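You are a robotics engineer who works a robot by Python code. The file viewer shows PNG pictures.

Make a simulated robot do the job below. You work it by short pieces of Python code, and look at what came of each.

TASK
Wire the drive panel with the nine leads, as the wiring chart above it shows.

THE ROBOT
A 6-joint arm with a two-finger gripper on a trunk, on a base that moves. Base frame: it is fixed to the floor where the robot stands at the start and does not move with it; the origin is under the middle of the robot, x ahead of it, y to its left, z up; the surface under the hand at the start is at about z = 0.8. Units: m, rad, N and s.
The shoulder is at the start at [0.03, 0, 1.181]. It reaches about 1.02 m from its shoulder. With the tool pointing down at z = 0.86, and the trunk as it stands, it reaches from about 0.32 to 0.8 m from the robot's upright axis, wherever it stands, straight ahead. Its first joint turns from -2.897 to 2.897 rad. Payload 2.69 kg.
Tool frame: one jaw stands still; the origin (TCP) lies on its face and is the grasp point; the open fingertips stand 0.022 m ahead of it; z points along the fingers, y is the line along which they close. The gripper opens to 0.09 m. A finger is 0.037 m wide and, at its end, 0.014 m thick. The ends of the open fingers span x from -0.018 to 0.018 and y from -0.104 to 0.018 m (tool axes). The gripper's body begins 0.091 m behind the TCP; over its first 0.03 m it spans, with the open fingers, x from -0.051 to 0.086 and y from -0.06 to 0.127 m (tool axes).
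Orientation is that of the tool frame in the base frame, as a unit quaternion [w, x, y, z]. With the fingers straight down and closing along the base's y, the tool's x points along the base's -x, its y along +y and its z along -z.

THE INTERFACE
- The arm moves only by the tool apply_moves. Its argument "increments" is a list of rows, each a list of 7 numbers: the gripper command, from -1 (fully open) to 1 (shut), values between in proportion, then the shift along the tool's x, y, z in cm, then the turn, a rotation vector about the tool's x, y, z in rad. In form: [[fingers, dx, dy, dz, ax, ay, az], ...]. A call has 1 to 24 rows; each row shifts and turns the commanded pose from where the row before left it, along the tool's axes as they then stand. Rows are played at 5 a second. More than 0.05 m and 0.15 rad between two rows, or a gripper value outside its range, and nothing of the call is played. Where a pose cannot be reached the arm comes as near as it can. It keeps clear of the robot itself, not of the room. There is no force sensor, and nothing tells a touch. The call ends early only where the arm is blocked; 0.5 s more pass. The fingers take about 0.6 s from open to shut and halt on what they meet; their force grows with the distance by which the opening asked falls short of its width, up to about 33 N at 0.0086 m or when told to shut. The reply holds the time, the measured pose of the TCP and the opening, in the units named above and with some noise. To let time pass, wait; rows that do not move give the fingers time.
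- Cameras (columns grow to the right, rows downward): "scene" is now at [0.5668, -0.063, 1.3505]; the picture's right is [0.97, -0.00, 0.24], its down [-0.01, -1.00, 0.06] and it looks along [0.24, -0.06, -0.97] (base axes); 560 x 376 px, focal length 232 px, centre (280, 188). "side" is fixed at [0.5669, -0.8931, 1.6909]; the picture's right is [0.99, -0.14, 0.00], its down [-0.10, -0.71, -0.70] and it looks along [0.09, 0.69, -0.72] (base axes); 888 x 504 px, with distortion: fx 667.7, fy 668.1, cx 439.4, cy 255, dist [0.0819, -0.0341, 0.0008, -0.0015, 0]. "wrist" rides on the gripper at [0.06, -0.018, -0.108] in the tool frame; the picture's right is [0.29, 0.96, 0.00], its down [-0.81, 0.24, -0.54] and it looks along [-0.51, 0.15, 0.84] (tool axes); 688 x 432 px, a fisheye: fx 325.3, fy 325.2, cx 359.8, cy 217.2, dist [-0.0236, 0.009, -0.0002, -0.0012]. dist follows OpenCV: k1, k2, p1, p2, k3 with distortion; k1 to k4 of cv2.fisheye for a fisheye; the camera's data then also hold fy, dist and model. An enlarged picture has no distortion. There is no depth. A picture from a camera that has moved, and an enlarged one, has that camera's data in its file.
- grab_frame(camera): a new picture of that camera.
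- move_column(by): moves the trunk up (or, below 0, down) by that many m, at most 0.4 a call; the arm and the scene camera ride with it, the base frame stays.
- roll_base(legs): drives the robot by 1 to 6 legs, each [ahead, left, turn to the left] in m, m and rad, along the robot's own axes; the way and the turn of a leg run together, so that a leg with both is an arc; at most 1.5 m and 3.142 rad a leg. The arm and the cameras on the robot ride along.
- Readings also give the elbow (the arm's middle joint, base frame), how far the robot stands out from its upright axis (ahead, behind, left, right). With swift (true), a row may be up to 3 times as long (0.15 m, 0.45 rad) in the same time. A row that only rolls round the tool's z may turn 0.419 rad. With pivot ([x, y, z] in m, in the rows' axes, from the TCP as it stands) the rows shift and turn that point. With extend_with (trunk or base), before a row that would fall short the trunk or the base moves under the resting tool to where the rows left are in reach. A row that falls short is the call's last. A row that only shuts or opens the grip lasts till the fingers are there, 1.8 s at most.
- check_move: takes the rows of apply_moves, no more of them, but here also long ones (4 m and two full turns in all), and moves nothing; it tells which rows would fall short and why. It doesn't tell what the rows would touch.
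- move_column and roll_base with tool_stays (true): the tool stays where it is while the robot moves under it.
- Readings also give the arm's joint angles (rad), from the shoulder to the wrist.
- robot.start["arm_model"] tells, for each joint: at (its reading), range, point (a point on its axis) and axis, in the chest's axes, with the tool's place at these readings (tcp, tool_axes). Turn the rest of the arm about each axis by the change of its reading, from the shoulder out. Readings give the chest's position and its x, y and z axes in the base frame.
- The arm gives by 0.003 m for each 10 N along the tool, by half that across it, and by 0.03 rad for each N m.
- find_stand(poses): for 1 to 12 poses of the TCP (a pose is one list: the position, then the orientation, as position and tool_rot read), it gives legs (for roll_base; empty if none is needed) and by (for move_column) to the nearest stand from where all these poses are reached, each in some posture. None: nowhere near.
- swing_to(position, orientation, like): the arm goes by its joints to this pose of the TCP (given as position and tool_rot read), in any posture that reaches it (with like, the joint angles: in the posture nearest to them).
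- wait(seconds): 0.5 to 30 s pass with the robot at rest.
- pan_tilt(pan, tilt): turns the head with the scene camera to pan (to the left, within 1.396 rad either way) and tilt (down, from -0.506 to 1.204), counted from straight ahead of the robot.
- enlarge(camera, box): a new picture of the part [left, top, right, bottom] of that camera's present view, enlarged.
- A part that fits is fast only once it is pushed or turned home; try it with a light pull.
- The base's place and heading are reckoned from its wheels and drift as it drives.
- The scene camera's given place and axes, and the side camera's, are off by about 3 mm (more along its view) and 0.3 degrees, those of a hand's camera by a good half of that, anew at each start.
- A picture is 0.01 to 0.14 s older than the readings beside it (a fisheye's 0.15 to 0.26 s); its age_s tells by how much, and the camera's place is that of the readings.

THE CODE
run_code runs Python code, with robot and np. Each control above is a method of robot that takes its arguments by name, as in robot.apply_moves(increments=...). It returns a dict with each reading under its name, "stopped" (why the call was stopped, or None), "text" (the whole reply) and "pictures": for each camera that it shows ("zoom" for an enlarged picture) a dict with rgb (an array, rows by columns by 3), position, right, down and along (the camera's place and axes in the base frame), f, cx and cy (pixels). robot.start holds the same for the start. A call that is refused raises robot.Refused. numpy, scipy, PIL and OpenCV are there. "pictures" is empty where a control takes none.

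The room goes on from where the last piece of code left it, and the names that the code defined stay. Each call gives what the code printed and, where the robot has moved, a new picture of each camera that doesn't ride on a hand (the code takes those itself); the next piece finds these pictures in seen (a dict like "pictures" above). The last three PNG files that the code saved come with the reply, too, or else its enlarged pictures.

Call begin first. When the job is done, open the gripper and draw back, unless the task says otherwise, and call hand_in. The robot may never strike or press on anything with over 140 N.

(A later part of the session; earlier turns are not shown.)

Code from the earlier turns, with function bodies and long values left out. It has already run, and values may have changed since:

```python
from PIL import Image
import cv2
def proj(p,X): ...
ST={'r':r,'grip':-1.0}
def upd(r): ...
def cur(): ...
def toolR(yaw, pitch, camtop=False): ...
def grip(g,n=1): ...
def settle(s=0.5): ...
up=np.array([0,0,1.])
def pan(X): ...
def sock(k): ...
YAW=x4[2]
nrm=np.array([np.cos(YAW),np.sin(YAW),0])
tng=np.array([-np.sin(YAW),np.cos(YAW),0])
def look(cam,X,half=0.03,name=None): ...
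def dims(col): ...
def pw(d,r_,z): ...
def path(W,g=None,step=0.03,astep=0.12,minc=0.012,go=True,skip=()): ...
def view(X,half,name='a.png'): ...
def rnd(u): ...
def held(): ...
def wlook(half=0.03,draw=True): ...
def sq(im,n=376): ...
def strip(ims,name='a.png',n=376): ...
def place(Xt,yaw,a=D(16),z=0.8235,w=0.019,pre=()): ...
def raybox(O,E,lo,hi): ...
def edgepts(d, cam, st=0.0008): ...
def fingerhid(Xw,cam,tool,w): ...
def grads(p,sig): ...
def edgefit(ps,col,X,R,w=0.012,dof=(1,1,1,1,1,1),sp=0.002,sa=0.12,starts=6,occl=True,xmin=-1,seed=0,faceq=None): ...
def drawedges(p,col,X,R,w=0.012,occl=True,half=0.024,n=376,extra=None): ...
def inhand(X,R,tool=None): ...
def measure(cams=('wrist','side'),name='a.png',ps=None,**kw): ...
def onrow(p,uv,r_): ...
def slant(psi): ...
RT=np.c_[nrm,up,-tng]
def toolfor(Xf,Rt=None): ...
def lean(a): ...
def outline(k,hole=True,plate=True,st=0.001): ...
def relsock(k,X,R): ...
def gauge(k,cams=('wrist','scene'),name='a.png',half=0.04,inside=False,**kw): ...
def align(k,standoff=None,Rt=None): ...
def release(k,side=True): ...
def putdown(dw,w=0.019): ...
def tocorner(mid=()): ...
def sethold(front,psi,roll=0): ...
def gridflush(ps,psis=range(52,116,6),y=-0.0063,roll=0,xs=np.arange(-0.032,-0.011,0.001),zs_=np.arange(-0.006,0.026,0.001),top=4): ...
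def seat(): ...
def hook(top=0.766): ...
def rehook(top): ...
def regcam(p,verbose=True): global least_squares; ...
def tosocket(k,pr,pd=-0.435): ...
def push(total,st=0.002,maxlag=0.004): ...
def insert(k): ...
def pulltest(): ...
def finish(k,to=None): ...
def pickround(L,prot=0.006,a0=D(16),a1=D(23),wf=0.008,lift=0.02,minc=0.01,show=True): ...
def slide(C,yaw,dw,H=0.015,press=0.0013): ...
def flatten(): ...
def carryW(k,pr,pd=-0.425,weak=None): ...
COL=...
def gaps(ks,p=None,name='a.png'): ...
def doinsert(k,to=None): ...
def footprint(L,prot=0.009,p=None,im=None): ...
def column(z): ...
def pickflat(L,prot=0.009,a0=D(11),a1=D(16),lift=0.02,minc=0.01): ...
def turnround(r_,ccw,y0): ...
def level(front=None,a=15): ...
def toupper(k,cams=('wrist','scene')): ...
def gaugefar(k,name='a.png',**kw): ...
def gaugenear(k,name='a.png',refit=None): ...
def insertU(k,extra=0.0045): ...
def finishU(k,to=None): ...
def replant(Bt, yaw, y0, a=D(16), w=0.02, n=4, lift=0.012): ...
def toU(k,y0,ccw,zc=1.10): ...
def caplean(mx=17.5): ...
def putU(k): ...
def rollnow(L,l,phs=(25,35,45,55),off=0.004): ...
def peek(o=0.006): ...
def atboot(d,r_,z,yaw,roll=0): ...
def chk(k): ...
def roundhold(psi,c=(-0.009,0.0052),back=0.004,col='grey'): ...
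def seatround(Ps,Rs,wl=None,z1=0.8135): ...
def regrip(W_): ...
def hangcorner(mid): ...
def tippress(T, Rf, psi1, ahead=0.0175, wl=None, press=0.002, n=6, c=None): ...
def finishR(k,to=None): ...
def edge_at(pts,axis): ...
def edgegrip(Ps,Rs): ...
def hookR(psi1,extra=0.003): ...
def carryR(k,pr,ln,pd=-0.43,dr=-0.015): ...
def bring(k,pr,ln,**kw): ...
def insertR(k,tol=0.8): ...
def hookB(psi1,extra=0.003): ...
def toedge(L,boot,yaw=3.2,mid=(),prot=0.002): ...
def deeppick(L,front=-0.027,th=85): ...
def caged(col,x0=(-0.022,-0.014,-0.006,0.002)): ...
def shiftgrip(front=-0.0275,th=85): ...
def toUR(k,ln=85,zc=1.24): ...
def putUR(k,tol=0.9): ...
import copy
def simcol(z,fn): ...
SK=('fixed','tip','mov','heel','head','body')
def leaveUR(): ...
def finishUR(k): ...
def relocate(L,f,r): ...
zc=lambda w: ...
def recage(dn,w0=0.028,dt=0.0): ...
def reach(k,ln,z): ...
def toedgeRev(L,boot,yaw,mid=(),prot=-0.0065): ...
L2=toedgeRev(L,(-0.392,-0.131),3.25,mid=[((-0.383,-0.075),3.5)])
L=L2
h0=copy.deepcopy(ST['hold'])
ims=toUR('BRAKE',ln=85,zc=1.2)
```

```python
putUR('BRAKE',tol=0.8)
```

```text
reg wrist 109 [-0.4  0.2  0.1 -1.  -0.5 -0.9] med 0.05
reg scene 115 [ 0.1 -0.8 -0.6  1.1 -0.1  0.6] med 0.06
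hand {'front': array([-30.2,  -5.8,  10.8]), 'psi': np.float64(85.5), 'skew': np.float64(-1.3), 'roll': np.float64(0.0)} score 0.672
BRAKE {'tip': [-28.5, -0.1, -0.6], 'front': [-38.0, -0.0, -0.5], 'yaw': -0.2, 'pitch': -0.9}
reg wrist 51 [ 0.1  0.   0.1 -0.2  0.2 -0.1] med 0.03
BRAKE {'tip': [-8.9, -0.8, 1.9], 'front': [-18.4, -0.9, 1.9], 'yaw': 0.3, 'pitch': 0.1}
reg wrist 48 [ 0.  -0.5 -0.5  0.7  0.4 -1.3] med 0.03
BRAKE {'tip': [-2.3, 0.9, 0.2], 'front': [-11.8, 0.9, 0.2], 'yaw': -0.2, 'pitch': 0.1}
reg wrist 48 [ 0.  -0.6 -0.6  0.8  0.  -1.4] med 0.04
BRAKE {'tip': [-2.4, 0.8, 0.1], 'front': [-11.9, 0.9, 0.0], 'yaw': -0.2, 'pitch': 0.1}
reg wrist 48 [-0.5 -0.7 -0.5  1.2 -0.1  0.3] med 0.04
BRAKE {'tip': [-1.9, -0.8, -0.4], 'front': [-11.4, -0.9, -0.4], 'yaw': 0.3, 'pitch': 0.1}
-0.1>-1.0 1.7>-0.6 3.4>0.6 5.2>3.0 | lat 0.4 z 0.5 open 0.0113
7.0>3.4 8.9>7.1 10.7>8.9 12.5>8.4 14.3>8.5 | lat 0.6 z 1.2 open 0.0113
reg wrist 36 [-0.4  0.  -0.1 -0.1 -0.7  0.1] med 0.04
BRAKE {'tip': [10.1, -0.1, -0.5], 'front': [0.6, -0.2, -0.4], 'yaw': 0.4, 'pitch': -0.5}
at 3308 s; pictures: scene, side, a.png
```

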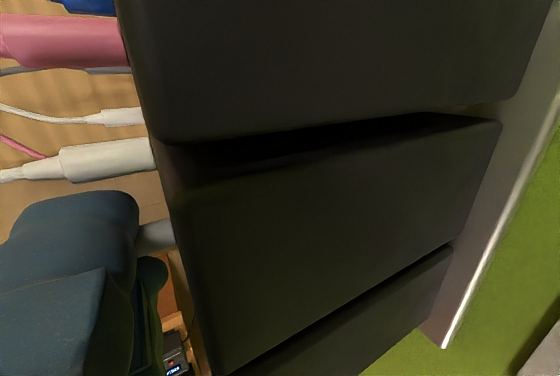

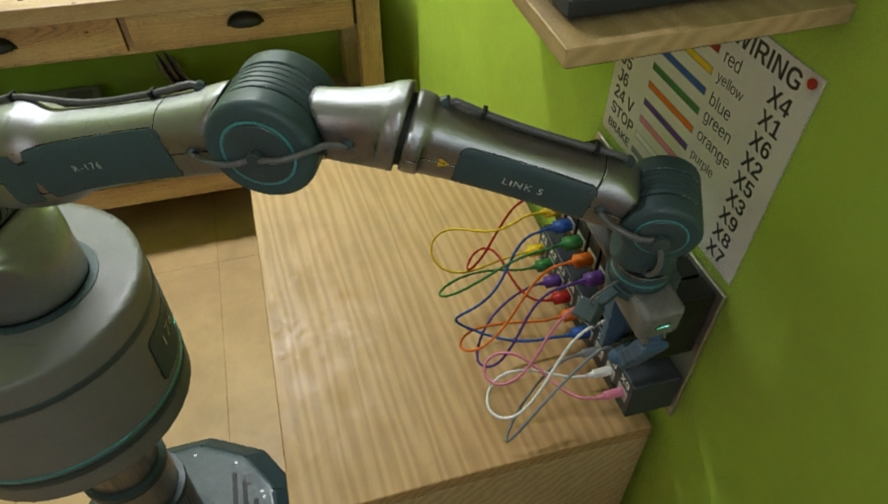

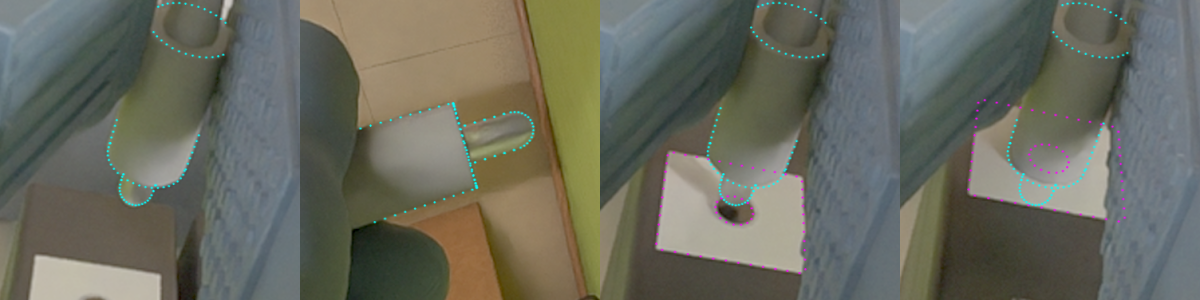

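```python
P,Q=cur();print(simcol(1.16,lambda:path([(P+up*0.026-nrm*0.008,Q),(P+up*0.032-nrm*0.05,Q)],go=False,skip=SK)))
ok=finishUR('BRAKE')
if ok:
    a=gaps(['BRAKE'],name=None)+gaps(['STOP'],name=None)+gaps(['24V'],name=None);strip(a)
```

```text
(np.float64(1.5729487141470407e-12), (array([ 0.454 ,  0.9362,  0.    ,  0.9493,  0.1234,  1.2399, -0.5276]), (('dark', 'mods'), 0.03), np.float64(1.2399092090026205)))
12.7>8.5 11.1>8.5 9.5>8.4 7.9>8.4 6.3>8.3 | lat 0.5 z 0.7 open 0.0113
8.9>8.3 11.5>8.4 | lat 0.6 z 0.9 open 0.0113
8.8>8.3 | lat 0.6 z 0.7 open 0.0113
give 0.2
drift [0.1 0.1 0. ]
(array([ 0.453 ,  0.9262,  0.    ,  0.9738,  0.1186,  1.2153, -0.5234]), (('fore', 'shelf'), 0.0323), np.float64(1.2152913045187483))
depth of shoulder (mm) {'BRAKE': 0.2}
depth of shoulder (mm) {'STOP': -0.5}
depth of shoulder (mm) {'24V': -0.1}
at 3330 s; pictures: scene, side, a.png
```

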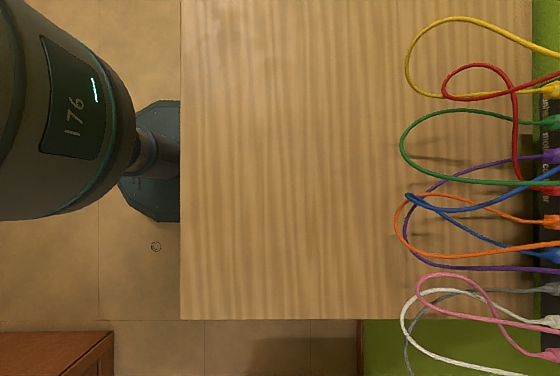

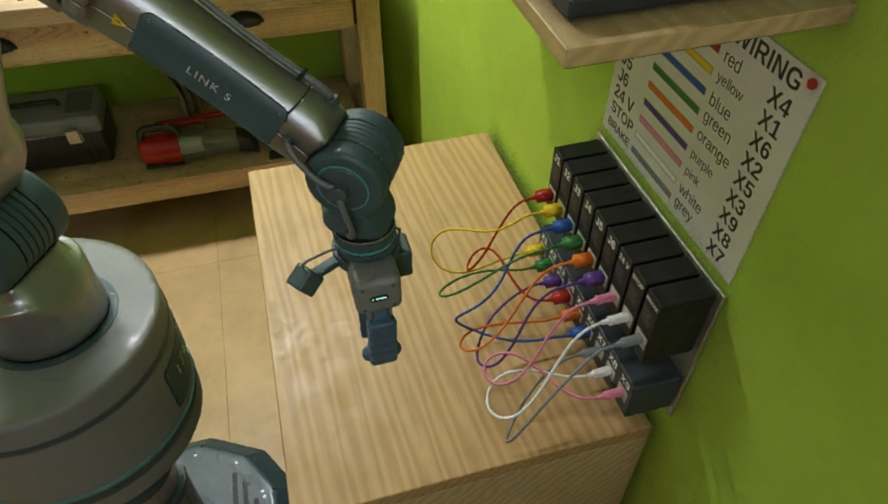

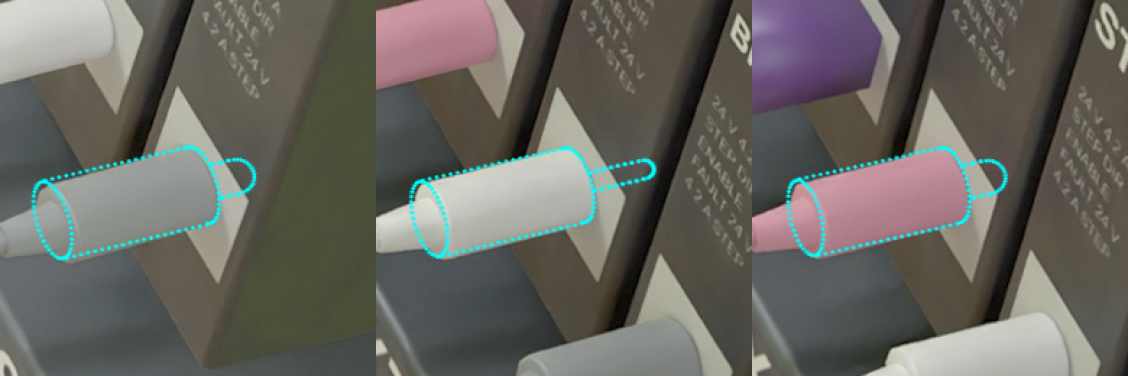

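```python
U=['J1','J2','J3','J4','J5','J6','24V','STOP','BRAKE'];Xs=[f'X{i}' for i in range(1,10)]
import io,contextlib
res_={};rowsI=[]
for ks in (U,Xs):
    row=[]
    for k in ks:
        f=io.StringIO()
        with contextlib.redirect_stdout(f): im=gaps([k],name=None)[0]
        res_[k]=(COL[k],f.getvalue().split(':')[-1].strip(' }\n'));im=im.copy();cv2.putText(im,k,(5,20),0,0.6,(255,255,0),2);row.append(im)
    rowsI.append(row)
print(res_)
A=rowsI[0]+rowsI[1]
Image.fromarray(np.vstack([np.hstack(A[i:i+6]) for i in(0,6,12)])).save('all.png')
z=robot.enlarge(camera='side',box=[590,20,840,300]);Image.fromarray(z['pictures']['zoom']['rgb']).save('chart.png')
z=robot.enlarge(camera='side',box=[420,130,730,450]);Image.fromarray(z['pictures']['zoom']['rgb']).save('panel.png')
```

```text
{'J1': ('red', '-0.1'), 'J2': ('yellow', '-0.1'), 'J3': ('blue', '-0.1'), 'J4': ('green', '-0.1'), 'J5': ('orange', '-0.2'), 'J6': ('purple', '-0.1'), '24V': ('pink', '-0.1'), 'STOP': ('white', '-0.5'), 'BRAKE': ('grey', '0.2'), 'X1': ('yellow', '-0.0'), 'X2': ('green', '-0.2'), 'X3': ('purple', '-0.1'), 'X4': ('red', '-0.1'), 'X5': ('orange', '-0.2'), 'X6': ('blue', '-0.1'), 'X7': ('grey', '0.1'), 'X8': ('white', '0.3'), 'X9': ('pink', '-0.2')}
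at 3330 s; pictures: all.png, chart.png, panel.png
```

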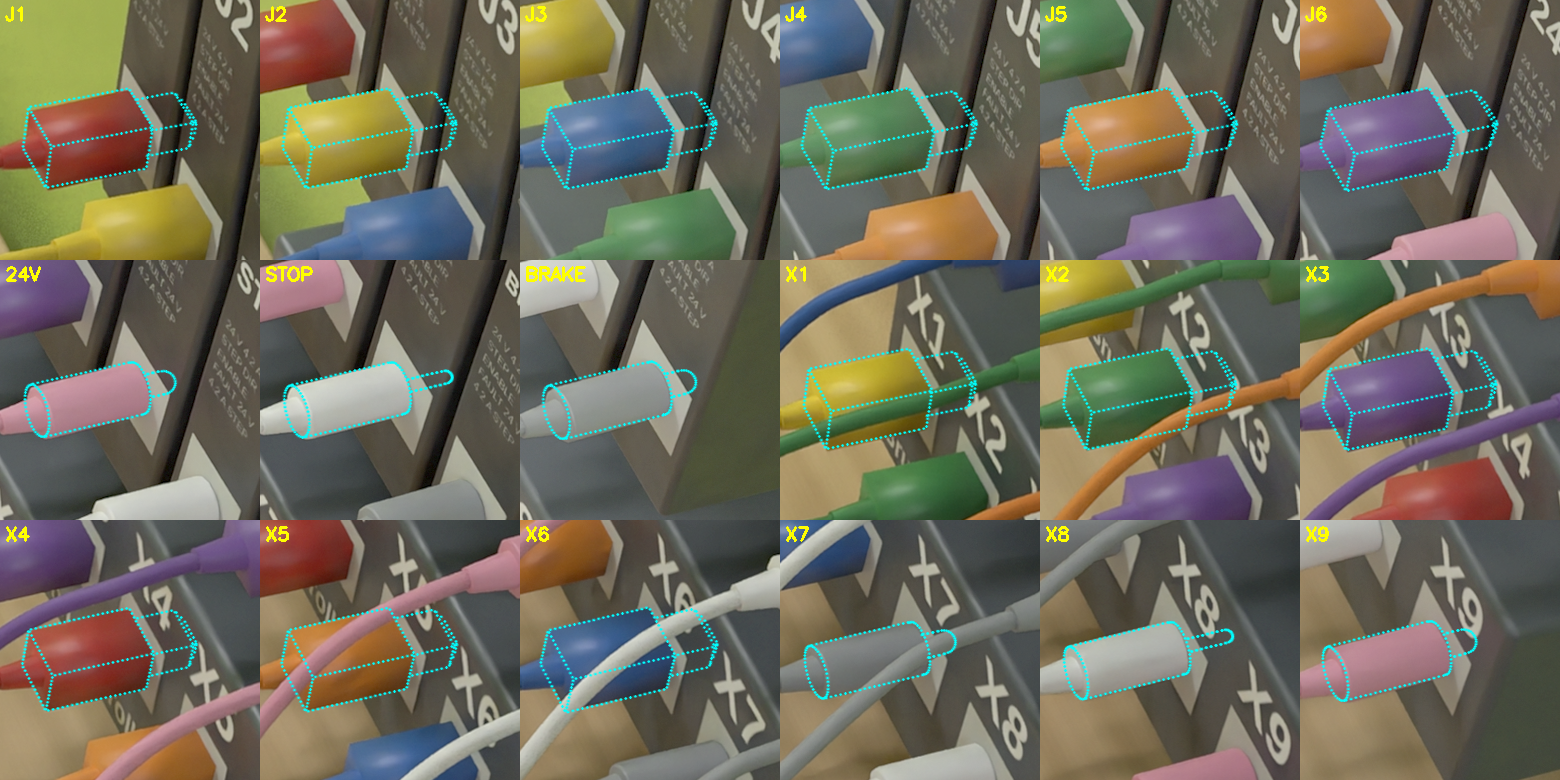

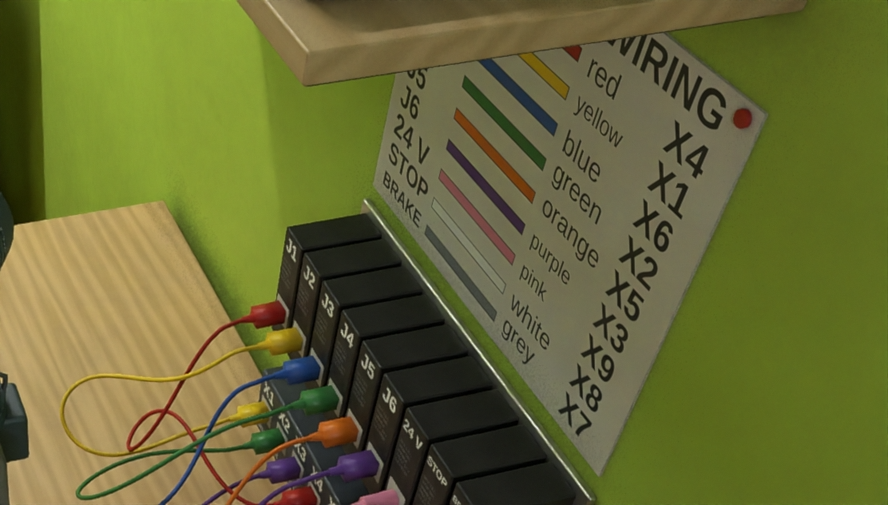

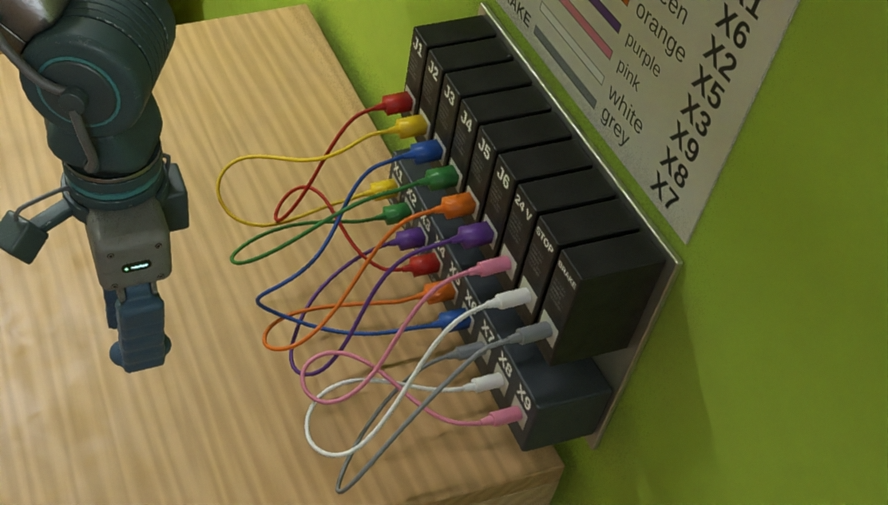

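```python
ims=[]
for k in('STOP','X8','24V'):
    p=regcam(look('side',sock(k)-nrm*0.012,0.033),False);col=COL[k]
    X,R,s=edgefit([p],col,sock(k),RT,dof=(1,0,0,0,1,1),starts=6,sp=0.001,sa=0.02,occl=False,faceq=0.0012)
    print(k,relsock(k,X,R),round(s,3))
    uv=proj(p,sock(k)-nrm*0.004)[0];hp=0.014*p['f']/np.linalg.norm(sock(k)-p['position']);n=480;s_=n/(2*hp)
    A=np.array([[s_,0,n/2-s_*uv[0]+.5*s_-.5],[0,s_,n/2-s_*uv[1]+.5*s_-.5]]);im=cv2.warpAffine(p['rgb'],A,(n,n),flags=cv2.INTER_CUBIC).astype(float)
    im=np.clip((im-110)*2.2,0,255).astype(np.uint8)
    th=np.linspace(0,2*np.pi,28,endpoint=False);C=sock(k)+dims(col)['W']/2*(np.cos(th)[:,None]*tng+np.sin(th)[:,None]*up)
    for u in (proj(p,C)-uv)*s_+n/2-.5: cv2.circle(im,(int(u[0]*8),int(u[1]*8)),8,(255,0,0),-1,cv2.LINE_AA,3)
    ims.append(im)
Image.fromarray(np.hstack(ims)).save('c.png')
```

```text
Traceback (most recent call last):
  File "code255", line 5, in <module>
    print(k,relsock(k,X,R),round(s,3))
            ~~~~~~~^^^^^^^
  File "code63", line 45, in relsock
    d=dims(ST['hold']['col']);tip=X+R[:,0]*d['l'];s=sock(k);e=R[:,0]
           ~~~~~~~~~~^^^^^^^
TypeError: 'NoneType' object is not subscriptable
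at 3330 s; pictures: 4006_zoom.png
```

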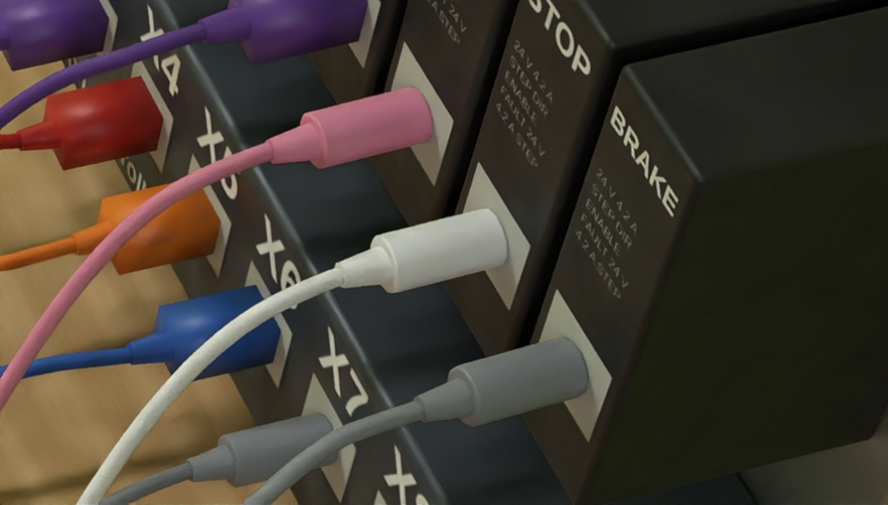

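```python
ims=[]
for k in('STOP','X8','24V'):
    p=regcam(look('side',sock(k)-nrm*0.012,0.033),False);col=COL[k]
    X,R,s=edgefit([p],col,sock(k),RT,dof=(1,0,0,0,1,0),starts=6,sp=0.001,sa=0.02,occl=False,faceq=0.0012)
    print(k,round((X-sock(k))@nrm*1000,2),'pitch',np.degrees(np.arcsin(R[2,0])).round(1),round(s,3))
    uv=proj(p,sock(k)-nrm*0.004)[0];hp=0.014*p['f']/np.linalg.norm(sock(k)-p['position']);n=480;s_=n/(2*hp)
    A=np.array([[s_,0,n/2-s_*uv[0]+.5*s_-.5],[0,s_,n/2-s_*uv[1]+.5*s_-.5]]);im=cv2.warpAffine(p['rgb'],A,(n,n),flags=cv2.INTER_CUBIC).astype(float)
    im=np.clip((im-90)*2.0,0,255).astype(np.uint8)
    th=np.linspace(0,2*np.pi,28,endpoint=False);C=sock(k)+dims(col)['W']/2*(np.cos(th)[:,None]*tng+np.sin(th)[:,None]*up)
    for u in (proj(p,C)-uv)*s_+n/2-.5: cv2.circle(im,(int(u[0]*8),int(u[1]*8)),8,(255,0,0),-1,cv2.LINE_AA,3)
    ims.append(im)
Image.fromarray(np.hstack(ims)).save('c.png')
```

```text
STOP -0.59 pitch 0.0 0.653
X8 0.13 pitch 0.0 0.616
24V -0.31 pitch 0.0 0.67
at 3330 s; pictures: c.png
```

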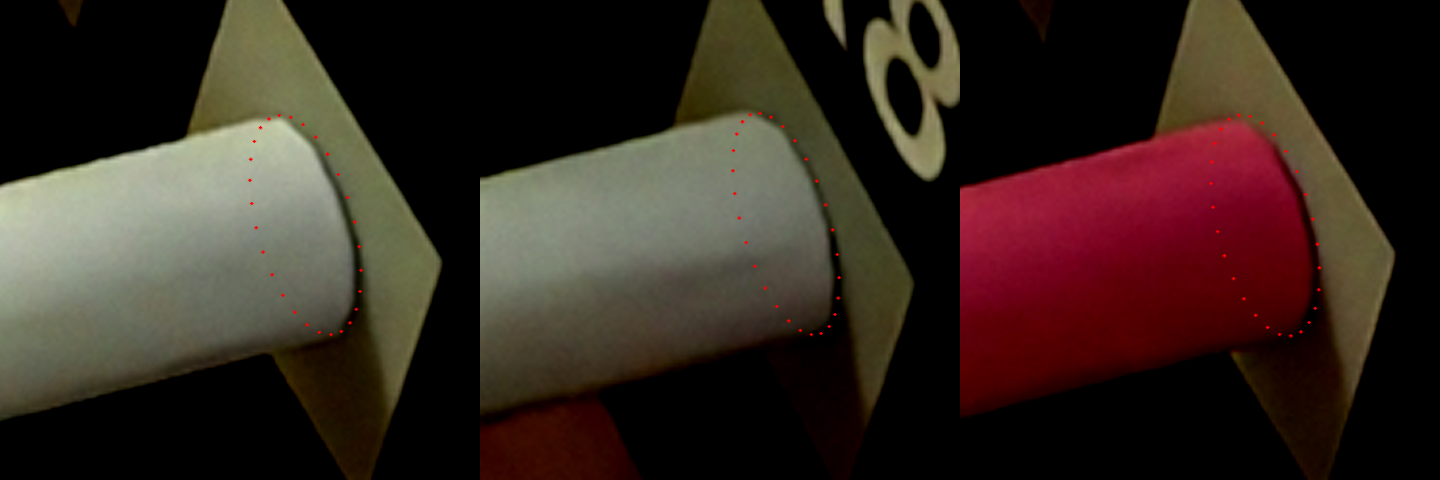

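```python
path([(pw(-0.39,-0.04,1.13),toolR(YAW,np.pi/2))],-1);settle();grip(-1,2);upd(robot.wait(seconds=5))
print(ST['r']['opening'],pan(cur()[0]))
for ks in(U[:3],U[3:6],U[6:],Xs[:3],Xs[3:6],Xs[6:]): gaps(ks,name=None)
z=robot.enlarge(camera='side',box=[420,130,730,450]);Image.fromarray(z['pictures']['zoom']['rgb']).save('panel.png')
```

```text
0.0898 [[-0.3869 -0.041   1.1319]]
depth of shoulder (mm) {'J1': -0.0, 'J2': -0.1, 'J3': -0.1}
depth of shoulder (mm) {'J4': -0.1, 'J5': -0.2, 'J6': -0.1}
depth of shoulder (mm) {'24V': -0.1, 'STOP': -0.5, 'BRAKE': 0.1}
depth of shoulder (mm) {'X1': -0.0, 'X2': -0.2, 'X3': -0.1}
depth of shoulder (mm) {'X4': -0.2, 'X5': -0.1, 'X6': -0.1}
depth of shoulder (mm) {'X7': -0.0, 'X8': 0.3, 'X9': 0.0}
at 3337 s; pictures: scene, side, panel.png
```

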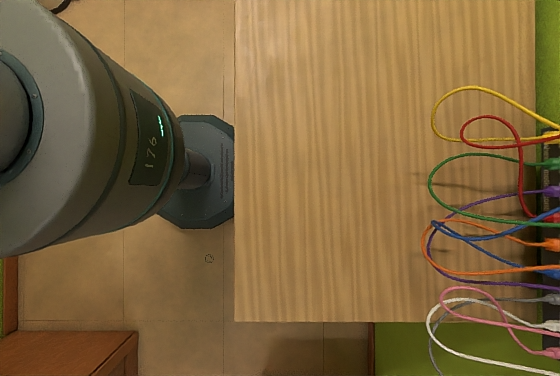

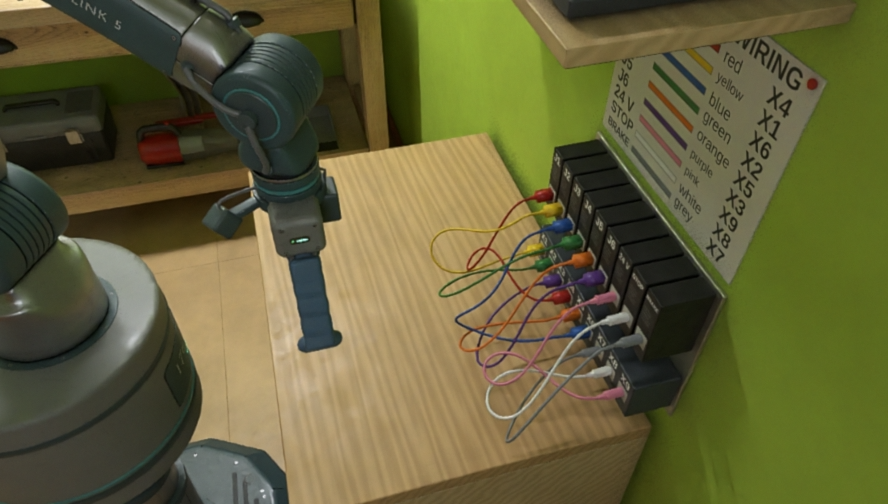

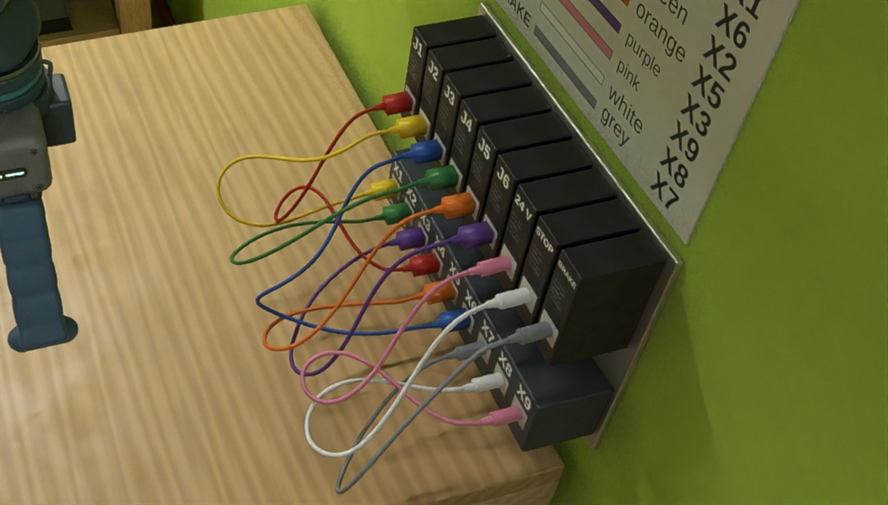

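Request:
hand_in()

```text
Handed in.
```

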